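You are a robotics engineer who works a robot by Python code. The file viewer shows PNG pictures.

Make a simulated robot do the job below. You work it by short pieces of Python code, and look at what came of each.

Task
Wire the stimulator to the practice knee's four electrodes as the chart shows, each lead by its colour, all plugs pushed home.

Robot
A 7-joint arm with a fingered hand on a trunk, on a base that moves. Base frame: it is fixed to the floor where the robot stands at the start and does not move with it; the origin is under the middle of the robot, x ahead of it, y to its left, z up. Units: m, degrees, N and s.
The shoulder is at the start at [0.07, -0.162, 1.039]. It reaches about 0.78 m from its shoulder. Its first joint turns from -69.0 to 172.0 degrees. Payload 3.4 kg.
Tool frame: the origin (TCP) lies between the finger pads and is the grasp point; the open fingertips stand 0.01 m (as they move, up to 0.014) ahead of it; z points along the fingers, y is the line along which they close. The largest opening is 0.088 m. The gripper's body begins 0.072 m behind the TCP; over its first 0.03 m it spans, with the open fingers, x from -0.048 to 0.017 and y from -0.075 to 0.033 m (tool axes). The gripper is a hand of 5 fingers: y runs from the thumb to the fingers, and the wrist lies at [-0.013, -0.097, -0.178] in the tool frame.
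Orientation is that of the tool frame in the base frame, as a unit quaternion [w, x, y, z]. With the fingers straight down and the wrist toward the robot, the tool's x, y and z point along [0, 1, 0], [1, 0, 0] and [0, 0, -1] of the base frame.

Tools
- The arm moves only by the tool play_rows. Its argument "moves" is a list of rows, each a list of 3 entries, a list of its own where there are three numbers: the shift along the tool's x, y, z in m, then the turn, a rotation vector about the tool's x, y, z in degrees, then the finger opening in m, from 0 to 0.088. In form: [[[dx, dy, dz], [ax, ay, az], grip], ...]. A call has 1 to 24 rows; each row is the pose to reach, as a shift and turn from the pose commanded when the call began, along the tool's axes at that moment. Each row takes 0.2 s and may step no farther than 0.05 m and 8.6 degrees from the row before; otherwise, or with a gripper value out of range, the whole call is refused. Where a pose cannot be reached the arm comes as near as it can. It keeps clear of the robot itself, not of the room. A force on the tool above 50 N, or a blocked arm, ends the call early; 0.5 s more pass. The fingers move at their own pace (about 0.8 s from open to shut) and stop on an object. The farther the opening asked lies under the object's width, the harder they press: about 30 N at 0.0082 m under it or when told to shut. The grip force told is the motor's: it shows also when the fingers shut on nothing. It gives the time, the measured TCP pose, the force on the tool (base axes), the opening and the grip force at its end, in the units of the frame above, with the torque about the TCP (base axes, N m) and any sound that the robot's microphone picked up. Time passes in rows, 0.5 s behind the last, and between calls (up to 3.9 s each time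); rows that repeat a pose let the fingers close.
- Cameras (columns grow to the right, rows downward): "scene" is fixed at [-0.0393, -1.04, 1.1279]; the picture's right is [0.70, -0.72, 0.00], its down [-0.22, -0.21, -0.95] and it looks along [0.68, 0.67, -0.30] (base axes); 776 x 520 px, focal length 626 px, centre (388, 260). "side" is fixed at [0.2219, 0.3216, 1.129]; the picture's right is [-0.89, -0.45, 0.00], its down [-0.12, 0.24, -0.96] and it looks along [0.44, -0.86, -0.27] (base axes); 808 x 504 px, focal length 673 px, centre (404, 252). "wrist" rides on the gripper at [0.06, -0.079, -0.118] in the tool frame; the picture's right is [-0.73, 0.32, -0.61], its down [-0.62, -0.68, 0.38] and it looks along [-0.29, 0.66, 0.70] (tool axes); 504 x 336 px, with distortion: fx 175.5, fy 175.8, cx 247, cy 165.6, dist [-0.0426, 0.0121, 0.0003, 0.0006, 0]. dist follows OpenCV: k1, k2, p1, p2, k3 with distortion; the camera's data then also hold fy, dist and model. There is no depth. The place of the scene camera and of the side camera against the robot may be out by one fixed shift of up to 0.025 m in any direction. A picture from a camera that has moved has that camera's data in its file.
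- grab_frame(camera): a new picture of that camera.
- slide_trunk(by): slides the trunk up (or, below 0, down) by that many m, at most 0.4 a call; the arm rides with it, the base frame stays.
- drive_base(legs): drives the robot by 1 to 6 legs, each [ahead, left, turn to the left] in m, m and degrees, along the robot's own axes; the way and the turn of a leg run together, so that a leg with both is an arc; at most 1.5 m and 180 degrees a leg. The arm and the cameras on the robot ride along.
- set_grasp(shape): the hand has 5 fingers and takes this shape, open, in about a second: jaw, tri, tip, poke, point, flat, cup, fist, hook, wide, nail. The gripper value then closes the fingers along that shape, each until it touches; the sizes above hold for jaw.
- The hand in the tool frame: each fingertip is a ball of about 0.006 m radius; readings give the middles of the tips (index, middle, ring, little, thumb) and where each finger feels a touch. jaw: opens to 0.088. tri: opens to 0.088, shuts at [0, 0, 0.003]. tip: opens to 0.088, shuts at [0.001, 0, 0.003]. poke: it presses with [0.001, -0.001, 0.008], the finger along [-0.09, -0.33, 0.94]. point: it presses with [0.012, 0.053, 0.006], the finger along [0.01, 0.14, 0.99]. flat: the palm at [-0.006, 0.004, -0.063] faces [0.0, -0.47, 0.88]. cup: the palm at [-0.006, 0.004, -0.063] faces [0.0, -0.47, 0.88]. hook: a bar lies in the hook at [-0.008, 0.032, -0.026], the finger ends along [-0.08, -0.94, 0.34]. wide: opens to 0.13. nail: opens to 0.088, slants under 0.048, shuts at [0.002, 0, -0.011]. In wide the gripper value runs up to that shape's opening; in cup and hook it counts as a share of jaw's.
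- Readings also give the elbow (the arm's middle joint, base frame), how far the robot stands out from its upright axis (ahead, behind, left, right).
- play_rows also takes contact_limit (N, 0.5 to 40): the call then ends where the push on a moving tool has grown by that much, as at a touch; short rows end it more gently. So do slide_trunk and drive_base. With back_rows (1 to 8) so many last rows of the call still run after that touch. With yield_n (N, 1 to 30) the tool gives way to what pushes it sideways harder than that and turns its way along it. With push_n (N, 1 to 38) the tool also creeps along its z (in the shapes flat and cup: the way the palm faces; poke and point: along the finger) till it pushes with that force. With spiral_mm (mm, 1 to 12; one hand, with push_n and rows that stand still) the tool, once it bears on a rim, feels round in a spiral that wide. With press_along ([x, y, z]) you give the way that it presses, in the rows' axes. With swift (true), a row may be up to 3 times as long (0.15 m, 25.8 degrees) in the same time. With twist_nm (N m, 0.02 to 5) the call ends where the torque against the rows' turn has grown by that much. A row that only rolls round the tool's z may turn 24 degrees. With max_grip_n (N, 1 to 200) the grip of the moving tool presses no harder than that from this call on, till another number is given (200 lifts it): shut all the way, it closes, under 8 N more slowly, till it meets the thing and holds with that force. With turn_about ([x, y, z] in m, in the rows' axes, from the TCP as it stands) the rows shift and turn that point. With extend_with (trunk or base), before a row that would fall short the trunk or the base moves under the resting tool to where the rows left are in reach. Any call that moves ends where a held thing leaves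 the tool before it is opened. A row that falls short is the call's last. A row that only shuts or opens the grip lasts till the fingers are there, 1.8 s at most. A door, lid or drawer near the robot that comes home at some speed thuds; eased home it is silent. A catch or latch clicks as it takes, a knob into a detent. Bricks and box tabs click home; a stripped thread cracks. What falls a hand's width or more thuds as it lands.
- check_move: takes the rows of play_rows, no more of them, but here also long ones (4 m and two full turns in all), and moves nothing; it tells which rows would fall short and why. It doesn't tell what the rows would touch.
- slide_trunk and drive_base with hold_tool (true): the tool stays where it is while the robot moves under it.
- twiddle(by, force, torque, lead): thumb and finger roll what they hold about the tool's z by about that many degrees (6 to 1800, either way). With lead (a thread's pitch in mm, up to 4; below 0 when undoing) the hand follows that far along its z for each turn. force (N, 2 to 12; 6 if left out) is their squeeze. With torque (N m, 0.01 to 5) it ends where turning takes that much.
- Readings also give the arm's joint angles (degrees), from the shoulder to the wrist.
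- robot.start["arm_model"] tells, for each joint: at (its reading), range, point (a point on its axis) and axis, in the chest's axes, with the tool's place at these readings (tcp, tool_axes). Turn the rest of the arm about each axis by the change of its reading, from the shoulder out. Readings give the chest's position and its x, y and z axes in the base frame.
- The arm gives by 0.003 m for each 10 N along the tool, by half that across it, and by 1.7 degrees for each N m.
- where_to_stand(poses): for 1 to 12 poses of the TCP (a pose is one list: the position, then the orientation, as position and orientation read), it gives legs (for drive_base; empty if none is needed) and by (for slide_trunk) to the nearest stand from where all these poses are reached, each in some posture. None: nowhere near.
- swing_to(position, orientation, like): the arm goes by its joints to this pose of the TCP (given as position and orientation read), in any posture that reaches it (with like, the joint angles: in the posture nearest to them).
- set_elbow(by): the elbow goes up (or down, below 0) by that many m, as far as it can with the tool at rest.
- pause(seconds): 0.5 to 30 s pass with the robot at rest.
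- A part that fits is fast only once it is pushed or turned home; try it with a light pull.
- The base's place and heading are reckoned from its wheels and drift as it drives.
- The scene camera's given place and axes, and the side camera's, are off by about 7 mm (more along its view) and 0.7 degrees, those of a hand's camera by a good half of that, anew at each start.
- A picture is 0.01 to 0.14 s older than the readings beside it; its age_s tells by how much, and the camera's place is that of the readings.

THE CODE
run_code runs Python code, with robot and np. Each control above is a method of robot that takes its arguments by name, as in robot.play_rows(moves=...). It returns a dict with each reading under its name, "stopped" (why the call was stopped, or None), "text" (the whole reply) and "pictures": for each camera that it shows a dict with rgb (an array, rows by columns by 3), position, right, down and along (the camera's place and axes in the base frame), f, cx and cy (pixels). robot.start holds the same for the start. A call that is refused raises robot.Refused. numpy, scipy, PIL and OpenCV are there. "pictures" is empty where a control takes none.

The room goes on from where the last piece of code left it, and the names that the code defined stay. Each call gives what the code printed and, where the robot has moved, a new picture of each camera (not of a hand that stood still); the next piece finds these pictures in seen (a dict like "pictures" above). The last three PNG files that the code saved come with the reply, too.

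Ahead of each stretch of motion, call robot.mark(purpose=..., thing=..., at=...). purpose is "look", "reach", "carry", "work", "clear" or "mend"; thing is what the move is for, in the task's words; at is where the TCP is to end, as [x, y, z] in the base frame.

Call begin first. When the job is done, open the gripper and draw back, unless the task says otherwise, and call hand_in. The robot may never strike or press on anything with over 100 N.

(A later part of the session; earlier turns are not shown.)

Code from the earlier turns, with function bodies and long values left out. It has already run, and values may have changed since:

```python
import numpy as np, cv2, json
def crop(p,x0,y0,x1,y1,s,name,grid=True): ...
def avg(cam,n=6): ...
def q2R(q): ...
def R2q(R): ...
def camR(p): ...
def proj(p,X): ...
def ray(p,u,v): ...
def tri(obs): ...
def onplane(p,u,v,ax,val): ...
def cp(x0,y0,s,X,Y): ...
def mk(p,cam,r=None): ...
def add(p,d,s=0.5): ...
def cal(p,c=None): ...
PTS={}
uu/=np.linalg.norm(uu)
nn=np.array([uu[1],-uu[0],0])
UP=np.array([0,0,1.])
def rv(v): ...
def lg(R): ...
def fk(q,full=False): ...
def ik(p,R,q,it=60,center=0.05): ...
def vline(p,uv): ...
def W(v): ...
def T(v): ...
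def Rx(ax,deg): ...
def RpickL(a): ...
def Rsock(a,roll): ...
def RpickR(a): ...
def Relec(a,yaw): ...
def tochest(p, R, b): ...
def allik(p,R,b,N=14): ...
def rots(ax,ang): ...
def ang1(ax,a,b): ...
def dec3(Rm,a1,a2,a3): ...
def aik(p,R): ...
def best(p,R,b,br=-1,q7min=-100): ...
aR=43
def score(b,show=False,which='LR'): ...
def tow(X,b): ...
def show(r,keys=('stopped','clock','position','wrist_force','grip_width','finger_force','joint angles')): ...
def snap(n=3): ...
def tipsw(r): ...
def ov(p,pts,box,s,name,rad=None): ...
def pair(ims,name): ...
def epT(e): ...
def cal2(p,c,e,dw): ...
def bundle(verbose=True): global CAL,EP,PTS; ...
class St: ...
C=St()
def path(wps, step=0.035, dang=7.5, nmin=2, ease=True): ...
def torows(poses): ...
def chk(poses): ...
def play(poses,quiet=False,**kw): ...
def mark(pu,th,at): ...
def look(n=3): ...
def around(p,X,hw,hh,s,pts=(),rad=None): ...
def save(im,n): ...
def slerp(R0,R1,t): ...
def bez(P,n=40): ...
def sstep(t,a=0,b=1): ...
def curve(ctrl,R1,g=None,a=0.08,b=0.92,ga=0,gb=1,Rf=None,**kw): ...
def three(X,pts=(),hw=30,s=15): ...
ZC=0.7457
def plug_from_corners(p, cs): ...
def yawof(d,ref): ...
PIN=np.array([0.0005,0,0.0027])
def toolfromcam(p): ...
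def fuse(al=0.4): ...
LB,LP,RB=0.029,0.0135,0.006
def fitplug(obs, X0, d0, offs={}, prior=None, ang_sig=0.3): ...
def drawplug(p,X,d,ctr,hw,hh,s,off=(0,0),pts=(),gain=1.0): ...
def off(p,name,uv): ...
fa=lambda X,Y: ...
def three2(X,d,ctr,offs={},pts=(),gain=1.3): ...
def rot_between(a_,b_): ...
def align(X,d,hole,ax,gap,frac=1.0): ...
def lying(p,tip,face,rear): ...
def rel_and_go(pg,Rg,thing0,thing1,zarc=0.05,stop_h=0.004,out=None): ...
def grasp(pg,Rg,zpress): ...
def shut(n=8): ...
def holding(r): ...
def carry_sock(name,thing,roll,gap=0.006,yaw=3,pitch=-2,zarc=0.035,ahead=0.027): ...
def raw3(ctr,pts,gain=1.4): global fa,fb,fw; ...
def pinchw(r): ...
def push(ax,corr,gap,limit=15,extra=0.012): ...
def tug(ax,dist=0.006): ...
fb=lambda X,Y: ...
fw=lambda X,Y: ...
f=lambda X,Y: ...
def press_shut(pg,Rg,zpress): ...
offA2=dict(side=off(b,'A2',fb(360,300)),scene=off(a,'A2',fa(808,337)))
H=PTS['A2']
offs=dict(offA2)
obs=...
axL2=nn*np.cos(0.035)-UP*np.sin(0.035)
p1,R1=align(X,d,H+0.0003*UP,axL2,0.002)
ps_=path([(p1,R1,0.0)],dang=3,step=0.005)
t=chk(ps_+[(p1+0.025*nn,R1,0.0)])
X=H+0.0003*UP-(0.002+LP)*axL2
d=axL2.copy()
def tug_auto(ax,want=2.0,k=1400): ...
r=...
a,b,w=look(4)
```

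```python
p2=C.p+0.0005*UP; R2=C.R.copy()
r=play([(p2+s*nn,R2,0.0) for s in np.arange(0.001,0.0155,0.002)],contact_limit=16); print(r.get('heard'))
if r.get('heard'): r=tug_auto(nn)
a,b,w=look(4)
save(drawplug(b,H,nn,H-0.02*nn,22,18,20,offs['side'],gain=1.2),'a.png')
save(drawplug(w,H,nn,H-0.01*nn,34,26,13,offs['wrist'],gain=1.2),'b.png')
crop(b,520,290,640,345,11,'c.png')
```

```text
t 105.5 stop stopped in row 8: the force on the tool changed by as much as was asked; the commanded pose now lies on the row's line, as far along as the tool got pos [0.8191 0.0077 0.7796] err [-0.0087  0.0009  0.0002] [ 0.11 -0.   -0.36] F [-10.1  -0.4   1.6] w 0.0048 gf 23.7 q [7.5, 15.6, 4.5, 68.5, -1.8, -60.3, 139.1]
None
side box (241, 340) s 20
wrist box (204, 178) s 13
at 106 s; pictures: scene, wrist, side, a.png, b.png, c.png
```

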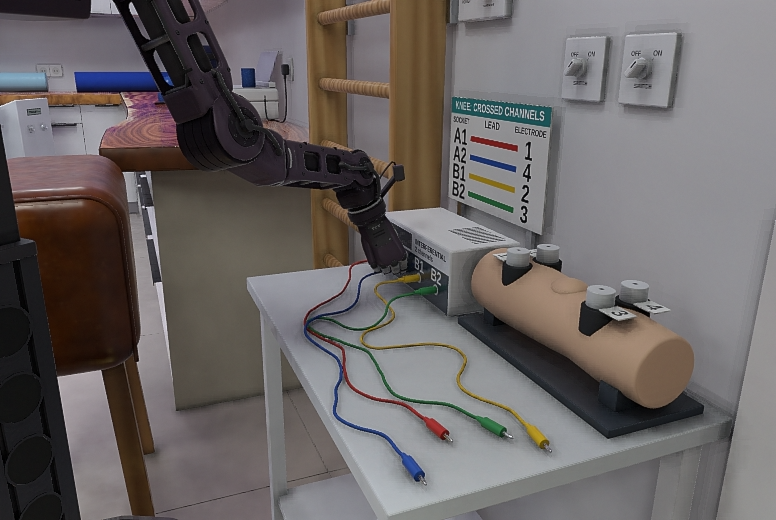

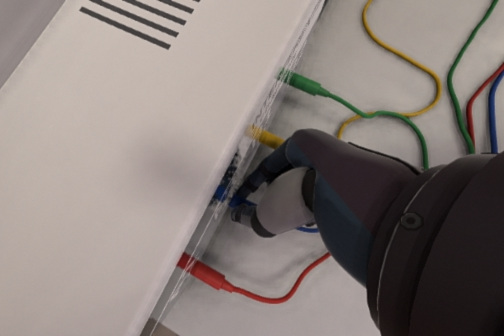

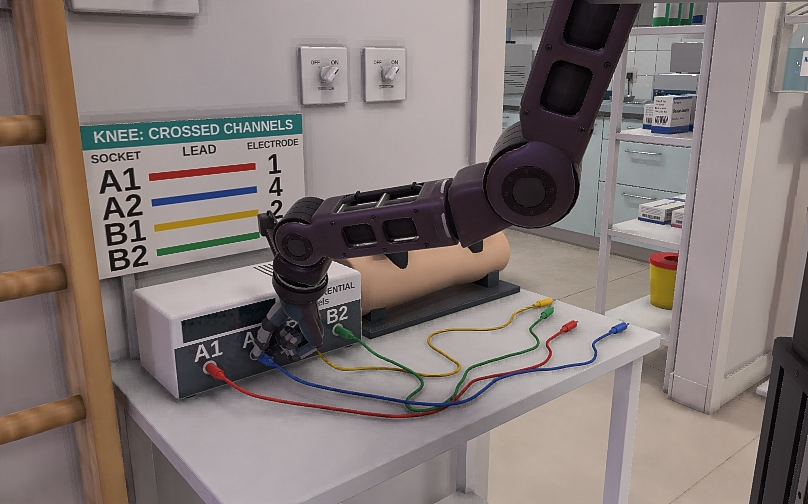

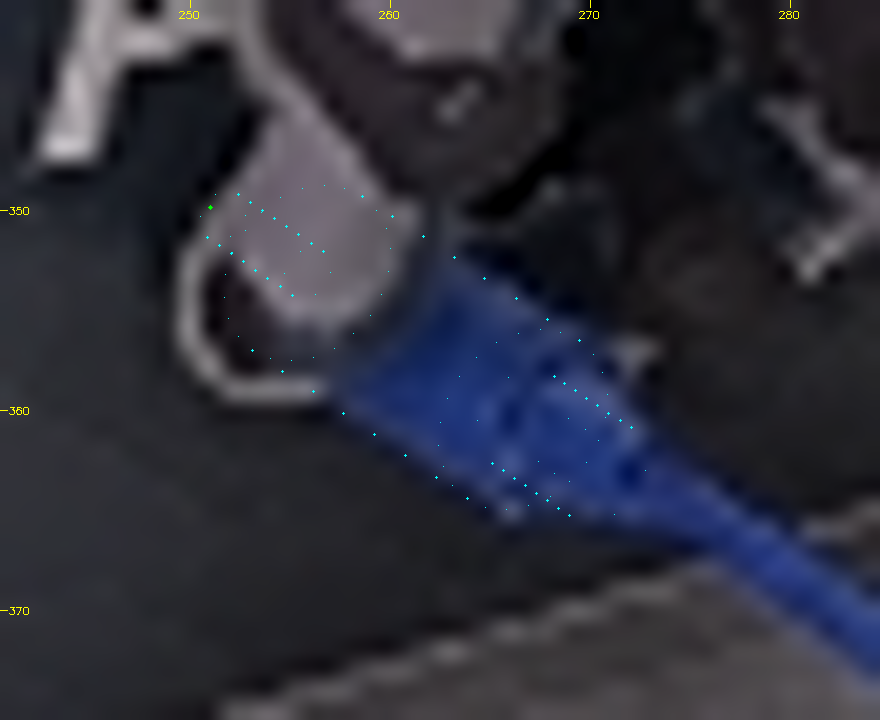

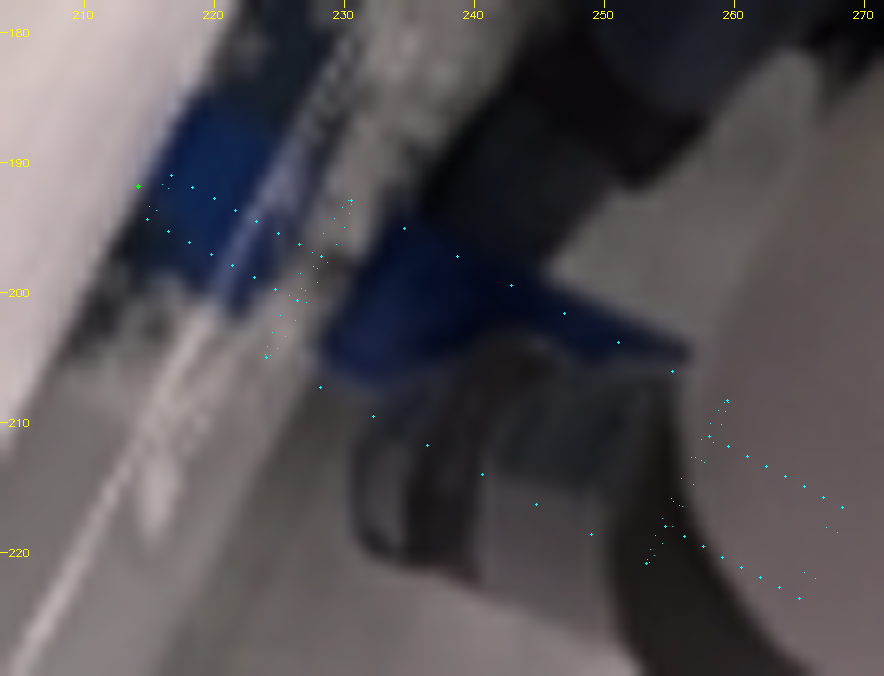

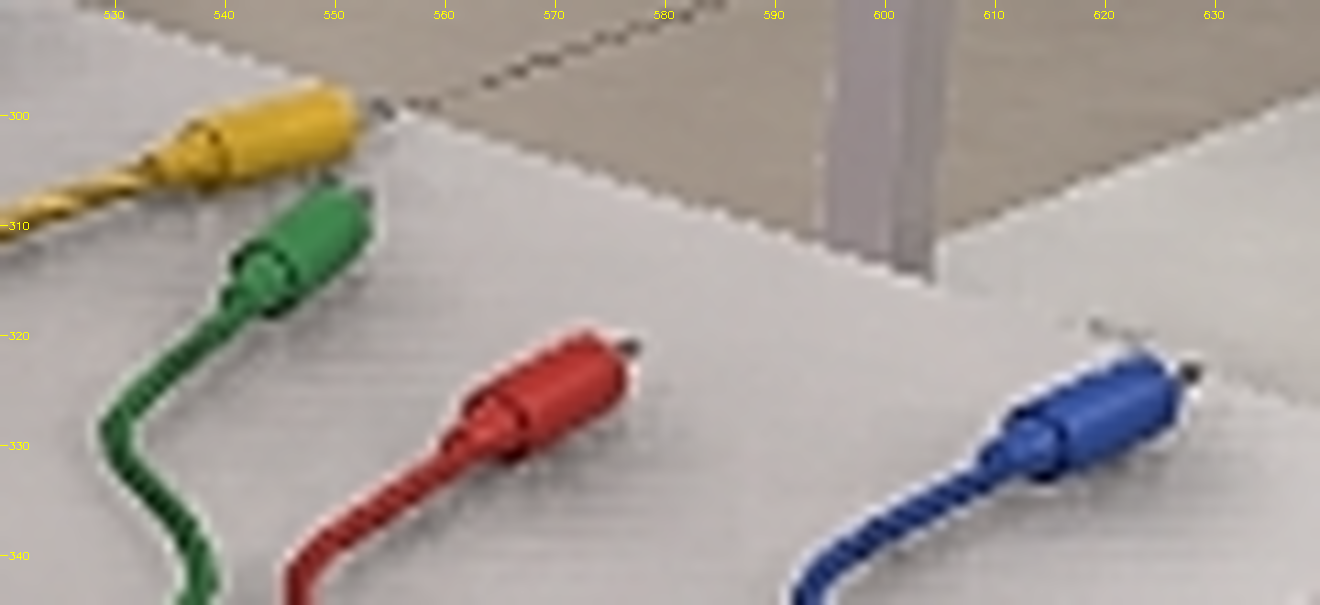

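```python
print(r['fingertips'][0],r['fingertips'][4],r['touch'],r['wrist_torque'])
p2=C.p.copy(); R2=C.R.copy()
def wiggle(p,R,ax,e1,e2,adv,rad=0.001,c=(0,0),n=8,turns=1):
    rows=[]
    for i in range(n*turns+1):
        th=2*np.pi*i/n; k=min(1,(i+1)/2)
        rows.append((p+adv*k*ax+(c[0]+rad*np.cos(th))*e1+(c[1]+rad*np.sin(th))*e2,R,0.0))
    rows.append((p+adv*ax+c[0]*e1+c[1]*e2,R,0.0)); return rows
r=play(wiggle(p2,R2,nn,UP,uu,0.0045,0.0011,(0.0006,0))); print(r.get('heard'),r['fingertips'][0],r['fingertips'][4],r['touch'])
a,b,w=look(4)
save(drawplug(b,H,nn,H-0.02*nn,22,18,20,offs['side'],gain=1.2),'a.png')
save(drawplug(w,H,nn,H-0.01*nn,34,26,13,offs['wrist'],gain=1.5),'b.png')
```

```text
[0.001, 0.0073, 0.0029] [-0.0025, -0.0106, 0.0015] [[0.0012, 0.006, 0.0034], None, None, None, [-0.0041, -0.0061, 0.0026]] [-0.01, 0.07, -0.11]
t 107.9 stop None pos [0.8208 0.0068 0.7791] err [-0.0028 -0.0009 -0.0011] [ 0.3  -0.01 -0.2 ] F [-14.8   0.8  -0.1] w 0.0048 gf 24.2 q [7.9, 15.6, 4.7, 67.9, -1.6, -60.0, 139.0]
None [0.0003, 0.0095, 0.0029] [-0.0049, -0.0092, 0.0019] [[0.0009, 0.0055, 0.0039], None, None, None, [-0.0053, -0.0054, 0.0016]]
side box (241, 340) s 20
wrist box (207, 178) s 13
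at 108 s; pictures: scene, wrist, side, a.png, b.png
```

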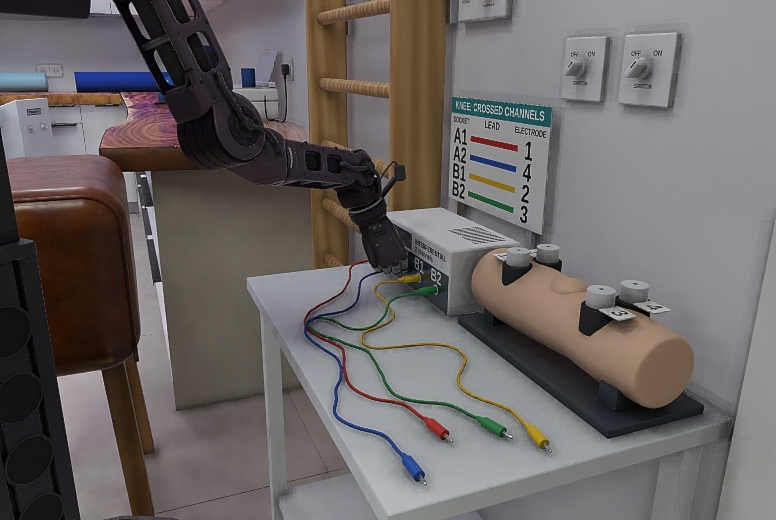

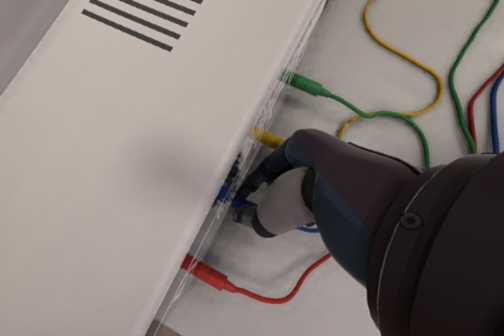

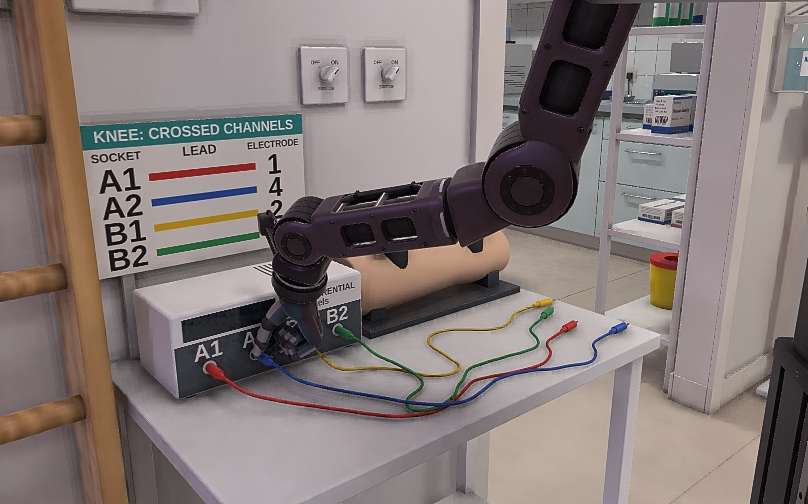

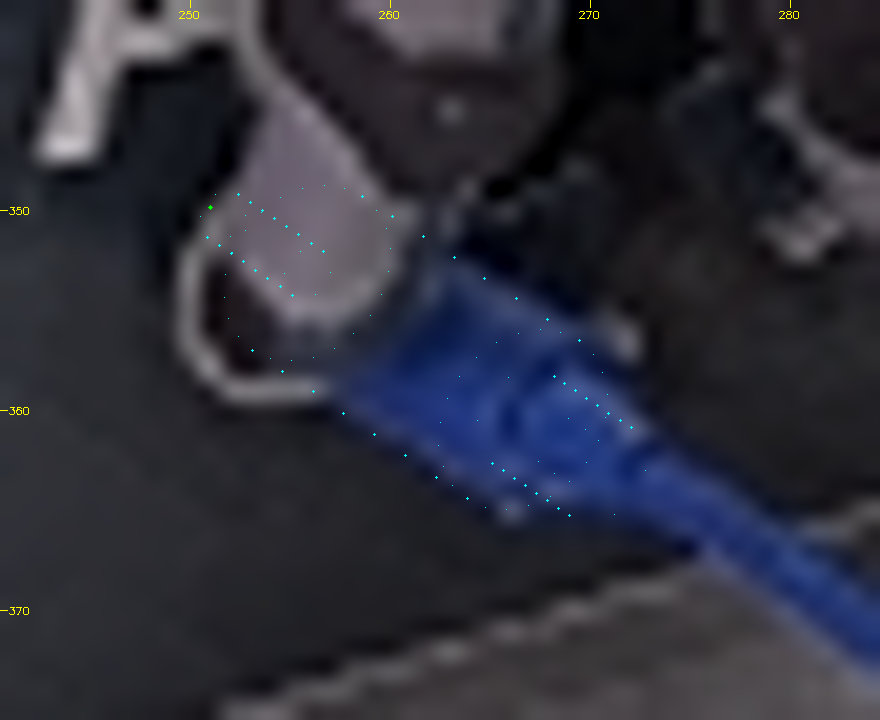

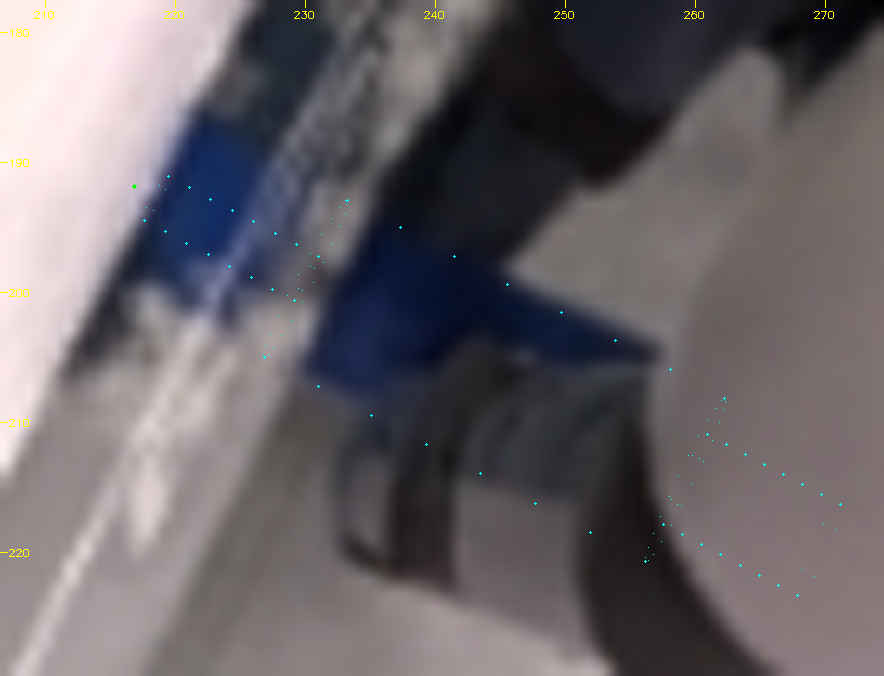

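```python
def stagger(R,ax,deg):
    y=R[:,1]; yp=y-(y@ax)*ax; yp/=np.linalg.norm(yp); yt=yp*np.cos(np.radians(deg))-ax*np.sin(np.radians(deg)); return rot_between(y,yt)@R
R3=stagger(C.R,nn,4.5); pm=np.array(r['position'])
p3=H-0.0175*nn+0.0005*UP-R3@np.array([0.0005,-0.0012,0.003]); print(T(p3),T(C.p))
mark('mend','blue plug into socket A2',p3+0.003*nn)
pb=C.p-0.0105*nn
r=play([(C.p-0.006*nn,C.R,0.0),(pb,C.R,0.0),(pb,C.R,0.026)]); 
print(T(C.p)); fuse(0.5)
r=play([((C.p+p3)/2,slerp(C.R,R3,0.5),0.026),(p3,R3,0.026)]); print(r['fingertips'][0],r['fingertips'][4],r.get('touch'))
a,b,w=look(4); t=tipsw(r); print([T(x-H) for x in t[[0,4]]])
three2(H-0.003*nn,nn,H-0.013*nn,offs,[H])
```

```text
[0.8115 0.0077 0.7769] [0.8236 0.0077 0.7802]
t 109.5 stop None pos [0.8164 0.0079 0.7797] err [ 0.0033  0.0002 -0.0005] [ 0.43 -0.62  0.21] F [-0.6 -0.5  0.4] w 0.0289 gf 0.0 q [6.6, 15.0, 4.8, 70.2, -2.5, -60.2, 139.5]
[0.8131 0.0077 0.7802]
t 110.4 stop None pos [0.8135 0.0086 0.7778] err [0.0019 0.0009 0.0009] [ 0.05 -0.57 -0.32] F [ 0.8  0.7 -0.8] w 0.0296 gf 0.1 q [10.2, 13.1, 7.1, 67.2, -3.3, -67.2, 143.4]
[0.0, 0.0192, 0.0031] [0.0002, -0.0205, 0.0021] None
[array([-0.0175, -0.0155, -0.0105]), array([-0.0147,  0.0162,  0.0131])]
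wrist box (200, 176) s 14
side box (235, 334) s 18
scene box (373, 249) s 20
at 110 s; pictures: scene, wrist, side, a.png, b.png, c.png
```

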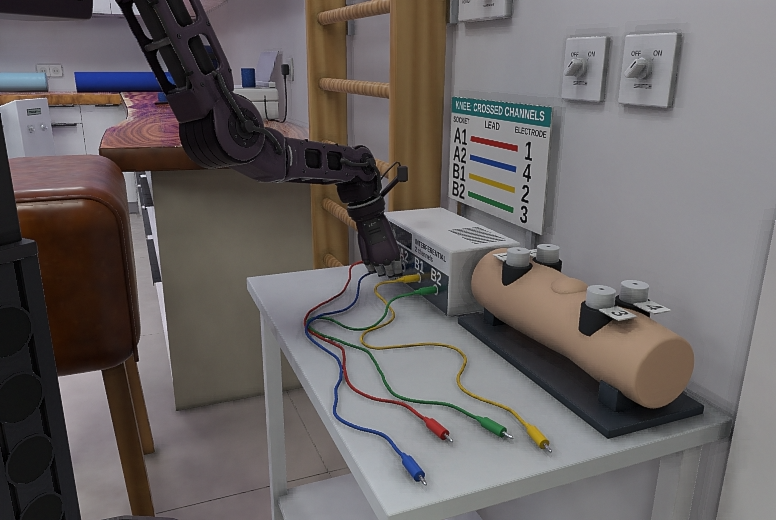

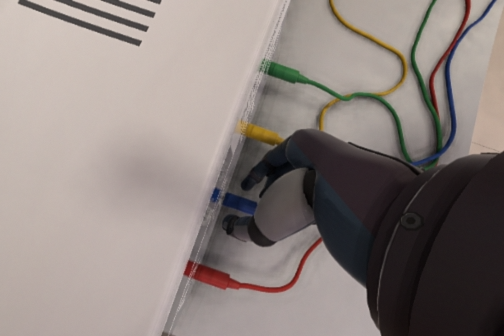

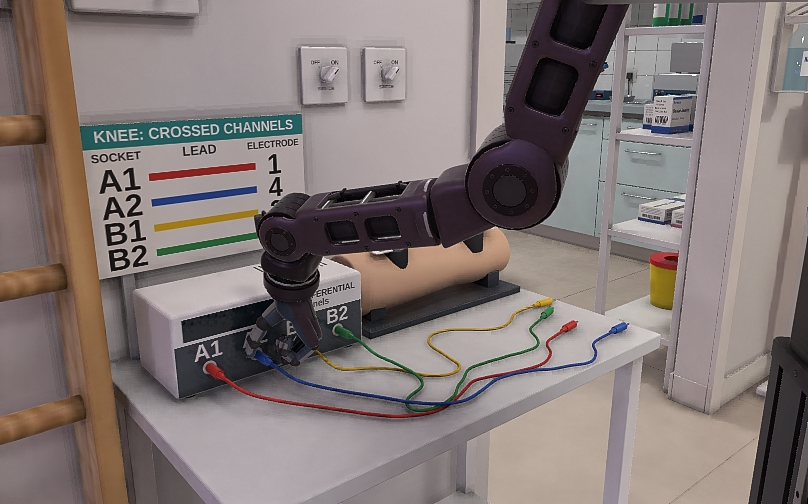

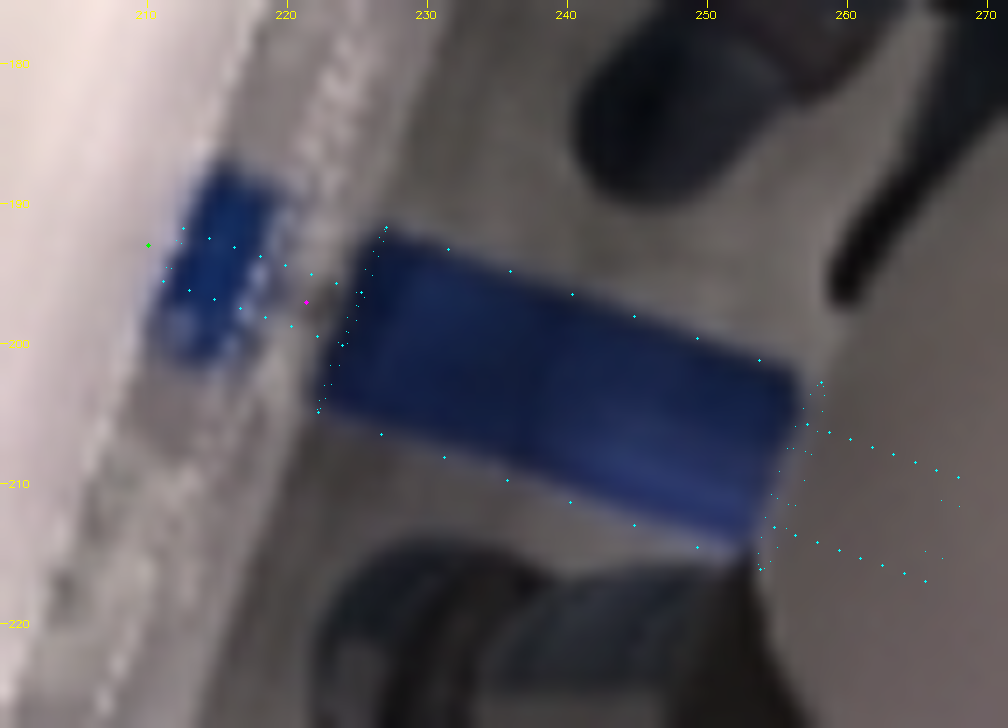

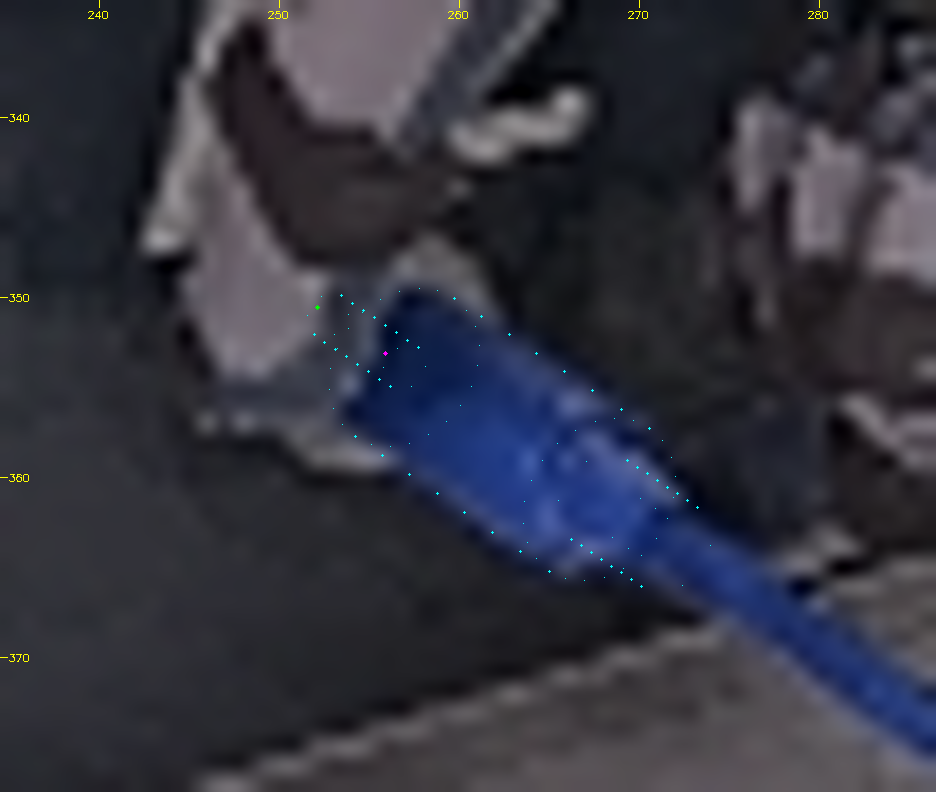

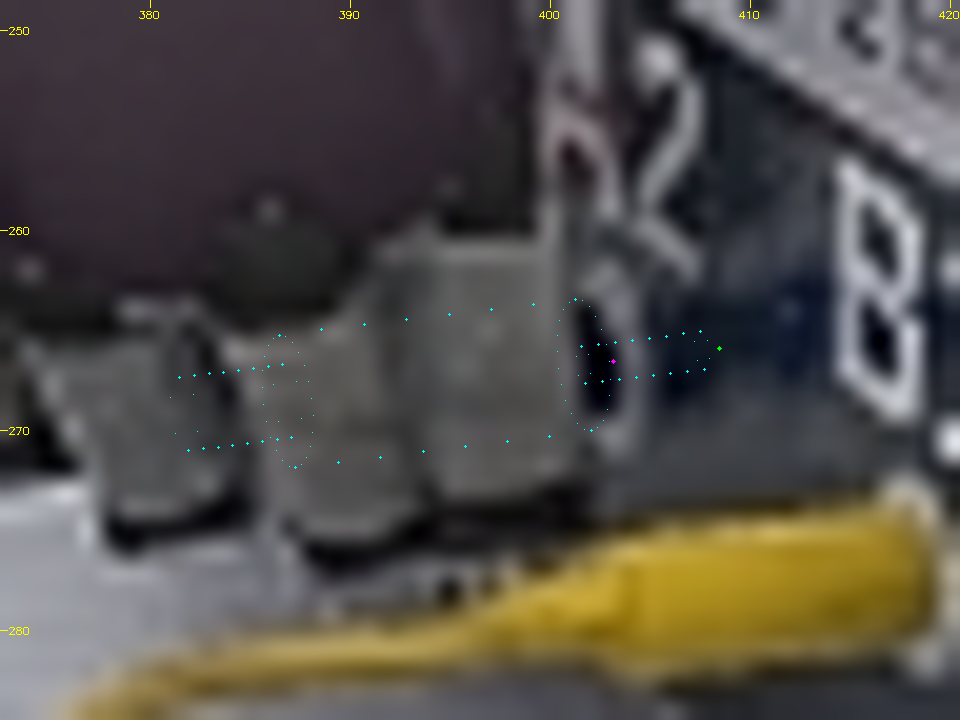

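```python
wd=np.cross(nn,C.R[:,1]); wd*=np.sign(wd@C.R[:,2]); wd/=np.linalg.norm(wd); print(T(wd))
p4=C.p+0.0005*wd-0.0005*nn
r=play([(p4,C.R,0.026),(p4,C.R,0.0),(p4,C.R,0.0),(p4,C.R,0.0),(p4,C.R,0.0)],max_grip_n=24); print(r['fingertips'][0],r['fingertips'][4],r.get('touch'))
F=np.array(r['wrist_force']); lat=F-(F@nn)*nn; print(T(F))
if holding(r) and np.linalg.norm(lat)<4:
    mark('work','blue plug into socket A2',p4+0.004*nn)
    p5=p4+lat/2500+0.0003*UP
    r=play([(p5+s*nn,C.R,0.0) for s in np.arange(0.001,0.0175,0.002)],contact_limit=16); print(r.get('heard'),r['fingertips'][0],r['fingertips'][4],r.get('touch'))
    if r.get('heard'): r=tug_auto(nn)
a,b,w=look(4)
save(drawplug(b,H,nn,H-0.02*nn,22,18,20,offs['side'],gain=1.2),'a.png')
save(drawplug(w,H,nn,H-0.01*nn,34,26,13,offs['wrist'],gain=1.5),'b.png')
```

```text
[ 0.      0.5754 -0.8179]
t 112.6 stop None pos [0.8137 0.0088 0.778 ] err [0.0027 0.0008 0.0015] [-0.01 -0.48 -0.16] F [-1.   0.2 -0.2] w 0.0076 gf 24.5 q [10.2, 13.2, 7.1, 67.2, -3.3, -67.2, 143.4]
[0.0003, 0.0066, 0.0031] [0.0003, -0.0107, 0.0018] [[0.0016, 0.0048, 0.0024], None, None, None, [-0.0001, -0.0077, 0.0013]]
[-0.9728  0.2315 -0.2   ]
t 115.1 stop stopped in row 9: the force on the tool changed by as much as was asked; the commanded pose now lies on the row's line, as far along as the tool got pos [0.8181 0.0083 0.7768] err [-0.01    0.0002  0.0001] [ 0.34  0.18 -0.27] F [-4.4 -1.2  2. ] w 0.007 gf 23.7 q [11.8, 13.5, 7.5, 64.8, -2.6, -67.0, 142.4]
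snap [0.0003, 0.0066, 0.0031] [-0.0029, -0.0096, 0.0017] [[0.0017, 0.0049, 0.0028], None, None, None, [-0.0028, -0.0062, 0.0007]]
t 115.9 stop None pos [0.8178 0.0071 0.7769] err [ 0.0043 -0.0012  0.0001] [-0.42 -0.57  0.28] F [ 0.  -1.6 -0.3] w 0.0073 gf 23.3 q [11.0, 13.2, 7.3, 66.2, -3.5, -67.0, 142.8]
pull 0.047479961004403215 moved -0.00024349490028943713 None
side box (241, 340) s 20
wrist box (202, 176) s 13
at 116 s; pictures: scene, wrist, side, a.png, b.png
```

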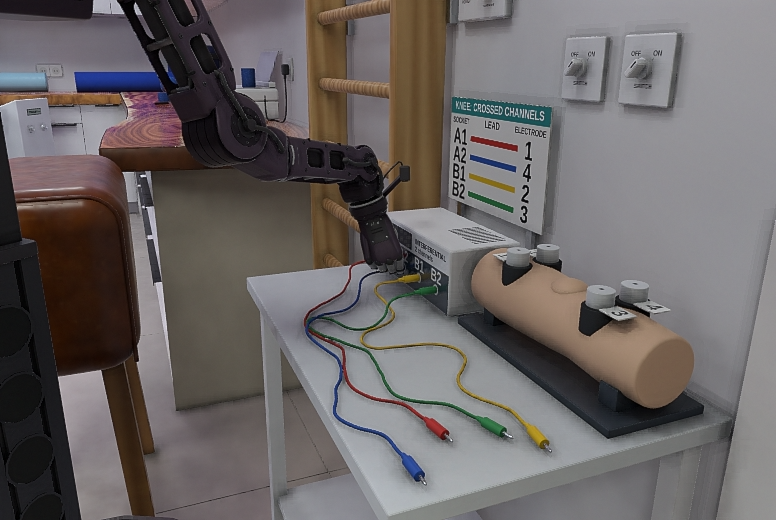

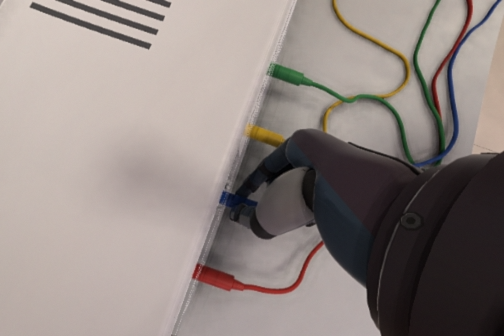

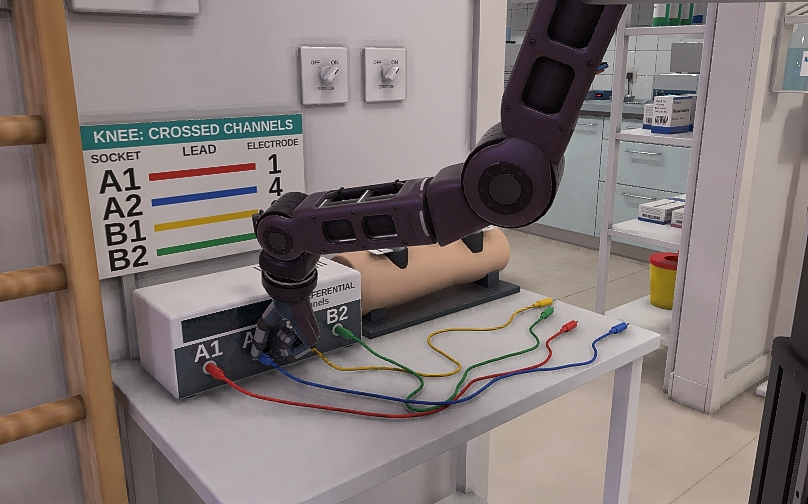

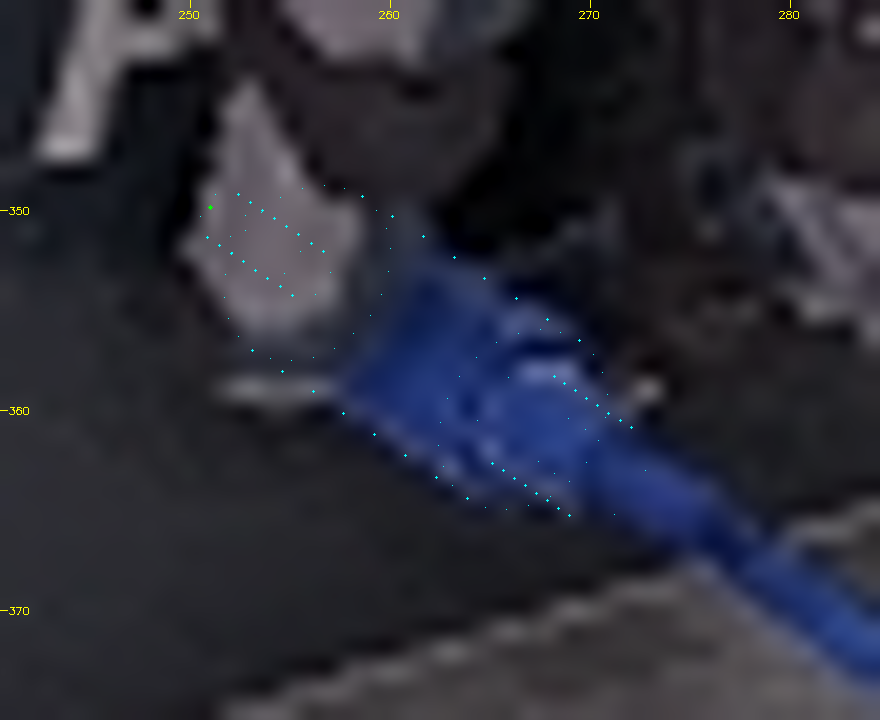

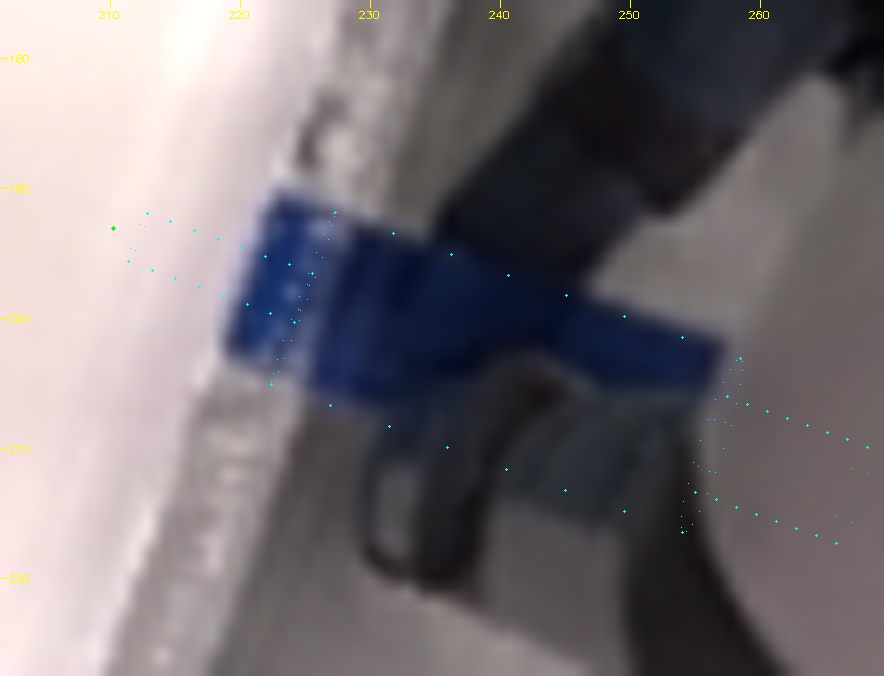

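```python
f=lambda X,Y:cp(390,400,8,X,Y); g=lambda X,Y:cp(520,290,11,X,Y)
RP={}
for c,(t_,f_,r_,sc_) in dict(y=((1296,418),(1235,354),(1128,238),(278,137)),g=((992,303),(905,257),(754,177),(303,250)),r=((503,331),(437,278),(320,184),(545,395)),b=((294,683),(235,611),(134,487),(1092,417))).items():
    RP[c]=lying(a,f(*t_),f(*f_),f(*r_)); print('  side',T(onplane(cal(b),*g(*sc_),2,ZC)),'yaw',yawof(RP[c][1],-uu))
bb=r['chest position']; nb,ub=T(bb)[:2]
for z in(1.12,1.16,1.2,1.24):
    B=(nb,ub,18.1,z); print(z)
    for c in 'yrbg':
        m,q,el=best(RP[c][0],Rx(UP,yawof(RP[c][1],-uu))@RpickR(aR),B); print('  ',c,round(m),None if q is None else np.round(q))
    for k in('E2','E1','E4','E3'):
        print('  ',k,[(y,round(best(PTS[k]+0.02*UP,Relec(aR,y),B)[0])) for y in(-20,-35,-50,-65)],np.round(best(PTS[k]+0.02*UP,Relec(aR,-50),B)[1] if best(PTS[k]+0.02*UP,Relec(aR,-50),B)[1] is not None else 0))
```

```text
centre [ 0.7646 -0.4974  0.7457] dir [-0.0944 -0.9955  0.    ] len 0.028430414409284892 0.014856190563532932
  side [ 0.7646 -0.5002  0.7457] yaw -5.419210132226964
centre [ 0.7306 -0.463   0.7457] dir [ 0.3341 -0.9426  0.    ] len 0.026423081888586733 0.014579020945592854
  side [ 0.7308 -0.4643  0.7457] yaw 19.515547285115222
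centre [ 0.6714 -0.443   0.7457] dir [ 0.1658 -0.9862  0.    ] len 0.02702197983518133 0.014505167606429784
  side [ 0.6723 -0.4453  0.7457] yaw 9.545294565066794
centre [ 0.6173 -0.4973  0.7457] dir [ 0.047  -0.9989  0.    ] len 0.02721793520941236 0.014910885736537522
  side [ 0.6181 -0.4981  0.7457] yaw 2.6912642442037304
1.12
   y 36 [-28.  99. -61.  88.   5. -45. 121.]
   r 28 [-35.   5.  68. 112.  16. -48. -34.]
   b 24 [-39.   1.  75. 109.  21. -45. -36.]
   g 35 [-29.  14.  72.  99.  31. -46. -56.]
   E2 [(-20, 40), (-35, 38), (-50, 30), (-65, 22)] [  92.  109. -114.   99.   23.  -36.  142.]
   E1 [(-20, 35), (-35, 30), (-50, 29), (-65, 19)] [  97.  118. -116.  111.   20.  -41.  139.]
   E4 [(-20, -99), (-35, 27), (-50, 41), (-65, 34)] [ 22. 106. -89.  66. -89. -18. -75.]
   E3 [(-20, 21), (-35, 39), (-50, 34), (-65, 30)] [  9. 113. -91.  80. -70. -32. -86.]
1.16
   y 38 [ 14.  18.  97.  81.  -5. -43. -71.]
   r 29 [-37.   6.  61. 105.  10. -39. -26.]
   b 25 [-41.   3.  68. 101.  15. -36. -28.]
   g 36 [-28.  13.  69.  92.  32. -39. -58.]
   E2 [(-20, 47), (-35, 39), (-50, 34), (-65, 23)] [-32.  52.  42.  95.  26. -46. 100.]
   E1 [(-20, 40), (-35, 33), (-50, 29), (-65, 18)] [-37.  43.  48. 107.  25. -51.  97.]
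   E4 [(-20, -99), (-35, 21), (-50, 42), (-65, 38)] [-21. 102. -66.  62. -73. -31. -74.]
   E3 [(-20, 12), (-35, 39), (-50, 41), (-65, 35)] [  0. 106. -88.  76. -65. -36. -87.]
1.2
   y 44 [-13.  21.  68.  72.  -8. -37. -23.]
   r 29 [-36.   6.  58.  97.   5. -32. -22.]
   b 27 [-39.   4.  64.  93.  11. -29. -25.]
   g 36 [-27.  13.  66.  83.  33. -31. -61.]
   E2 [(-20, 49), (-35, 42), (-50, 39), (-65, 28)] [-26.  47.  38.  90.  23. -42.  96.]
   E1 [(-20, 47), (-35, 37), (-50, 34), (-65, 22)] [-31.  38.  45. 102.  22. -47.  93.]
   E4 [(-20, -99), (-35, 8), (-50, 35), (-65, 43)] [-30.  54.  52.  55.  75. -29.  39.]
   E3 [(-20, -99), (-35, 33), (-50, 47), (-65, 37)] [ 14. 100. -98.  70. -66. -34. -91.]
1.24
   y 40 [ -9.  22.  69.  60. -12. -28. -22.]
   r 31 [-34.   8.  54.  87.  -1. -24. -16.]
   b 28 [-37.   5.  61.  83.   5. -21. -19.]
   g 39 [-27.  16.  60.  73.  36. -20. -61.]
   E2 [(-20, 41), (-35, 47), (-50, 44), (-65, 32)] [-21.  42.  35.  84.  21. -37.  92.]
   E1 [(-20, 39), (-35, 42), (-50, 39), (-65, 27)] [-27.  33.  42.  96.  20. -41.  88.]
   E4 [(-20, -99), (-35, -99), (-50, 26), (-65, 40)] [ -3.  45.  72.  46.  54. -42.  14.]
   E3 [(-20, -99), (-35, 24), (-50, 43), (-65, 43)] [-16.  92. -72.  63. -63. -38. -89.]
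at 116 s; pictures: none, as the robot has not moved
```

```python
r=tug(nn,0.002)
assert r['wrist_force']@nn>0.3
def Rgrab(c): return Rx(UP,yawof(RP[c][1],-uu))@RpickR(aR)
def pgrab(c):
    p=RP[c][0]+0.0005*RP[c][1]-Rgrab(c)@PIN; p[2]=0.7500; return p
Rg=Rgrab('y'); pg=pgrab('y')
C.p=C.p+0.004*nn
out=-C.R[:,2]; R0=C.R.copy(); p0=C.p.copy()
mark('clear','blue plug in A2',p0+0.025*out)
play([(p0,R0,0.031)],quiet=True); fuse(0.5); R0=C.R.copy(); p0=C.p.copy()
s1=[(p0+0.008*out,R0,0.031),(p0+0.022*out,R0,0.031)]
via=pg+0.165*UP
C.p=s1[-1][0]; s2=curve([C.p+0.06*out+0.03*UP,W([0.72,-0.25,0.93]),via],Rg,g=0.031,a=0.0,b=0.95,step=0.042,dang=8.0); C.p=p0
al=s1+s2; print(len(al))
t=robot.check_move(moves=torows(al[:24]))['text']; print(t)
```

```text
t 116.8 stop None pos [0.8174 0.0074 0.777 ] err [ 0.0059 -0.0009  0.0002] [-0.49 -0.6   0.21] F [ 4.5 -1.4  0.4] w 0.0074 gf 23.9 q [10.8, 13.1, 7.3, 66.6, -3.6, -67.2, 142.9]
pull 4.537183002436658 moved 0.0038977965893485338 None
21
every row is in reach
fingertips at the last pose, as now bent (base frame): [[0.521, -0.772, 0.914], [0.51, -0.738, 0.95], [0.505, -0.742, 0.964], [0.503, -0.743, 0.976], [0.482, -0.75, 0.914]]
at 119 s; pictures: scene, wrist, side
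```

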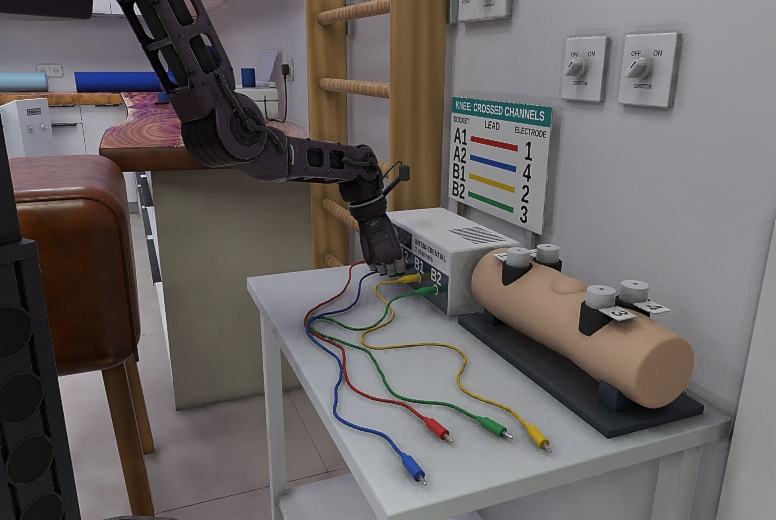

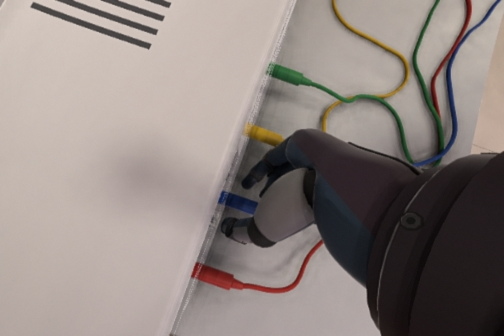

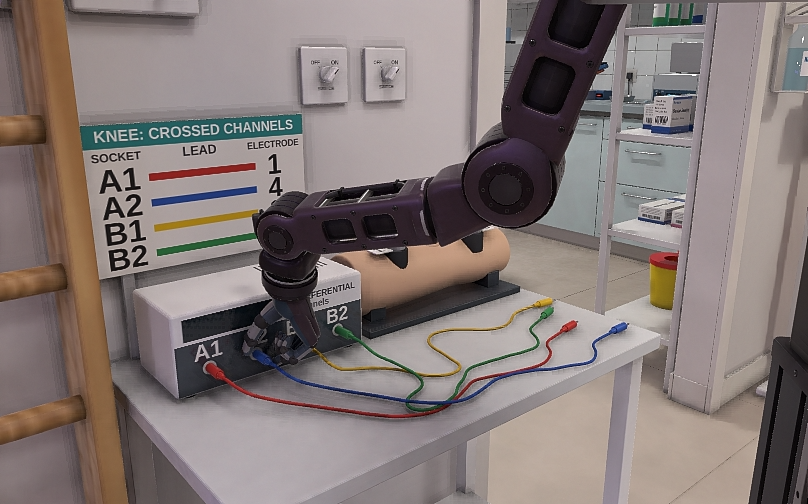

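```python
HANDP=[((0,0.021,0.003),.006),((0,-0.021,0.003),.007),((0,0.03,-0.02),.007),((0,-0.028,-0.012),.009),((-0.009,0.028,-0.022),.007),((-0.023,0.028,-0.027),.007),((-0.038,0.026,-0.033),.007),((-0.009,0.011,-0.022),.007),((-0.023,0.01,-0.027),.007),((-0.036,0.008,-0.033),.007),
 ((0.005,0.026,-0.058),.009),((-0.04,0.022,-0.06),.009),((0.002,-0.035,-0.05),.018),((-0.013,-0.03,-0.09),.035),((-0.013,-0.064,-0.134),.035),((-0.013,-0.097,-0.178),.045),((0.068,-0.085,-0.125),.022)]
PLUGS=['A1','A2','B1','B2']
def seg(p,a_,b_):
    t=np.clip((p-a_)@(b_-a_)/((b_-a_)@(b_-a_)),0,1); return np.linalg.norm(p-a_-t*(b_-a_))
def box(p,lo,hi): return np.linalg.norm(np.maximum(0,np.maximum(np.array(lo)-p,p-np.array(hi))))
def clear(poses,skip=()):
    worst={}
    for i,(p,R,g) in enumerate(poses):
        for j,(h,rad) in enumerate(HANDP):
            X=p+R@np.array(h); x=T(X)
            D=dict(table=box(x,(0.574,-0.541,0.7),(0.98,0.16,0.74)),box=box(x,(0.831,-0.166,0.74),(0.965,0.115,0.852)),wall=0.99-x[0],
                   knee=seg(x,np.array([0.909,-0.2,0.807]),np.array([0.909,-0.5,0.807]))-0.053)
            for k in('E1','E2','E3','E4'):
                e=T(PTS[k]); D[k]=np.hypot(max(0,np.linalg.norm(x[:2]-e[:2])-0.0135),max(0,x[2]-e[2]))
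            for k in PLUGS: D['p'+k]=seg(X,PTS[k],PTS[k]+(0.045*UP if k[0]=='E' else -0.045*nn))-0.006
            for k,v in D.items():
                if k not in skip and v-rad<worst.get(k,(9,))[0]: worst[k]=(round(float(v-rad),4),i,j)
    print({k:v for k,v in worst.items() if v[0]<0.03}); return min(v[0] for v in worst.values())
cl=clear(al,skip=('pA2',))
if cl>0.002:
    mark('reach','yellow lead, electrode-end plug',pg)
    r=play(al); fuse(0.8); print(r['chest position'])
    if not r['stopped'] and abs(r['position'][2]-via[2])<0.01:
        r=robot.slide_trunk(by=-0.13); show(r); C.r=r; C.p=C.p-0.13*UP; fuse(0.7); print(T(C.p),r['chest position'])
a,b,w=look(); t=tipsw(C.r)
save(drawplug(w,RP['y'][0]+LB/2*RP['y'][1],RP['y'][1],RP['y'][0],45,36,11,pts=t[[0,4]]),'a.png')
save(drawplug(a,RP['y'][0]+LB/2*RP['y'][1],RP['y'][1],RP['y'][0]+0.02*UP,50,45,10,pts=t[[0,4]]),'b.png')
```

```text
{'table': (0.0233, 0, 0), 'box': (0.0083, 0, 1), 'pB1': (0.0113, 1, 2)}
t 124.6 stop None pos [ 0.7636 -0.4973  0.9149] err [-0.0011 -0.0009 -0.0001] [-0.13 -0.21  0.28] F [ 1.2 -0.  -0.2] w 0.0317 gf 0.1 q [-24.9, 24.9, 59.0, 82.6, -3.8, -47.2, -8.7]
[0.204, -0.1352, 1.3291]
{'stopped': None, 'clock': 126.7, 'position': [0.5017, -0.7598, 0.7859], 'wrist_force': [-0.1, -0.2, 0.8], 'grip_width': 0.0317, 'finger_force': 0.2, 'joint angles': [-25.2, 25.1, 58.4, 82.1, -4.0, -46.8, -7.7]}
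[ 0.7632 -0.497   0.7856] [0.2038, -0.1348, 1.2016]
wrist box (157, 155) s 11
scene box (489, 375) s 10
at 127 s; pictures: scene, wrist, side, a.png, b.png
```

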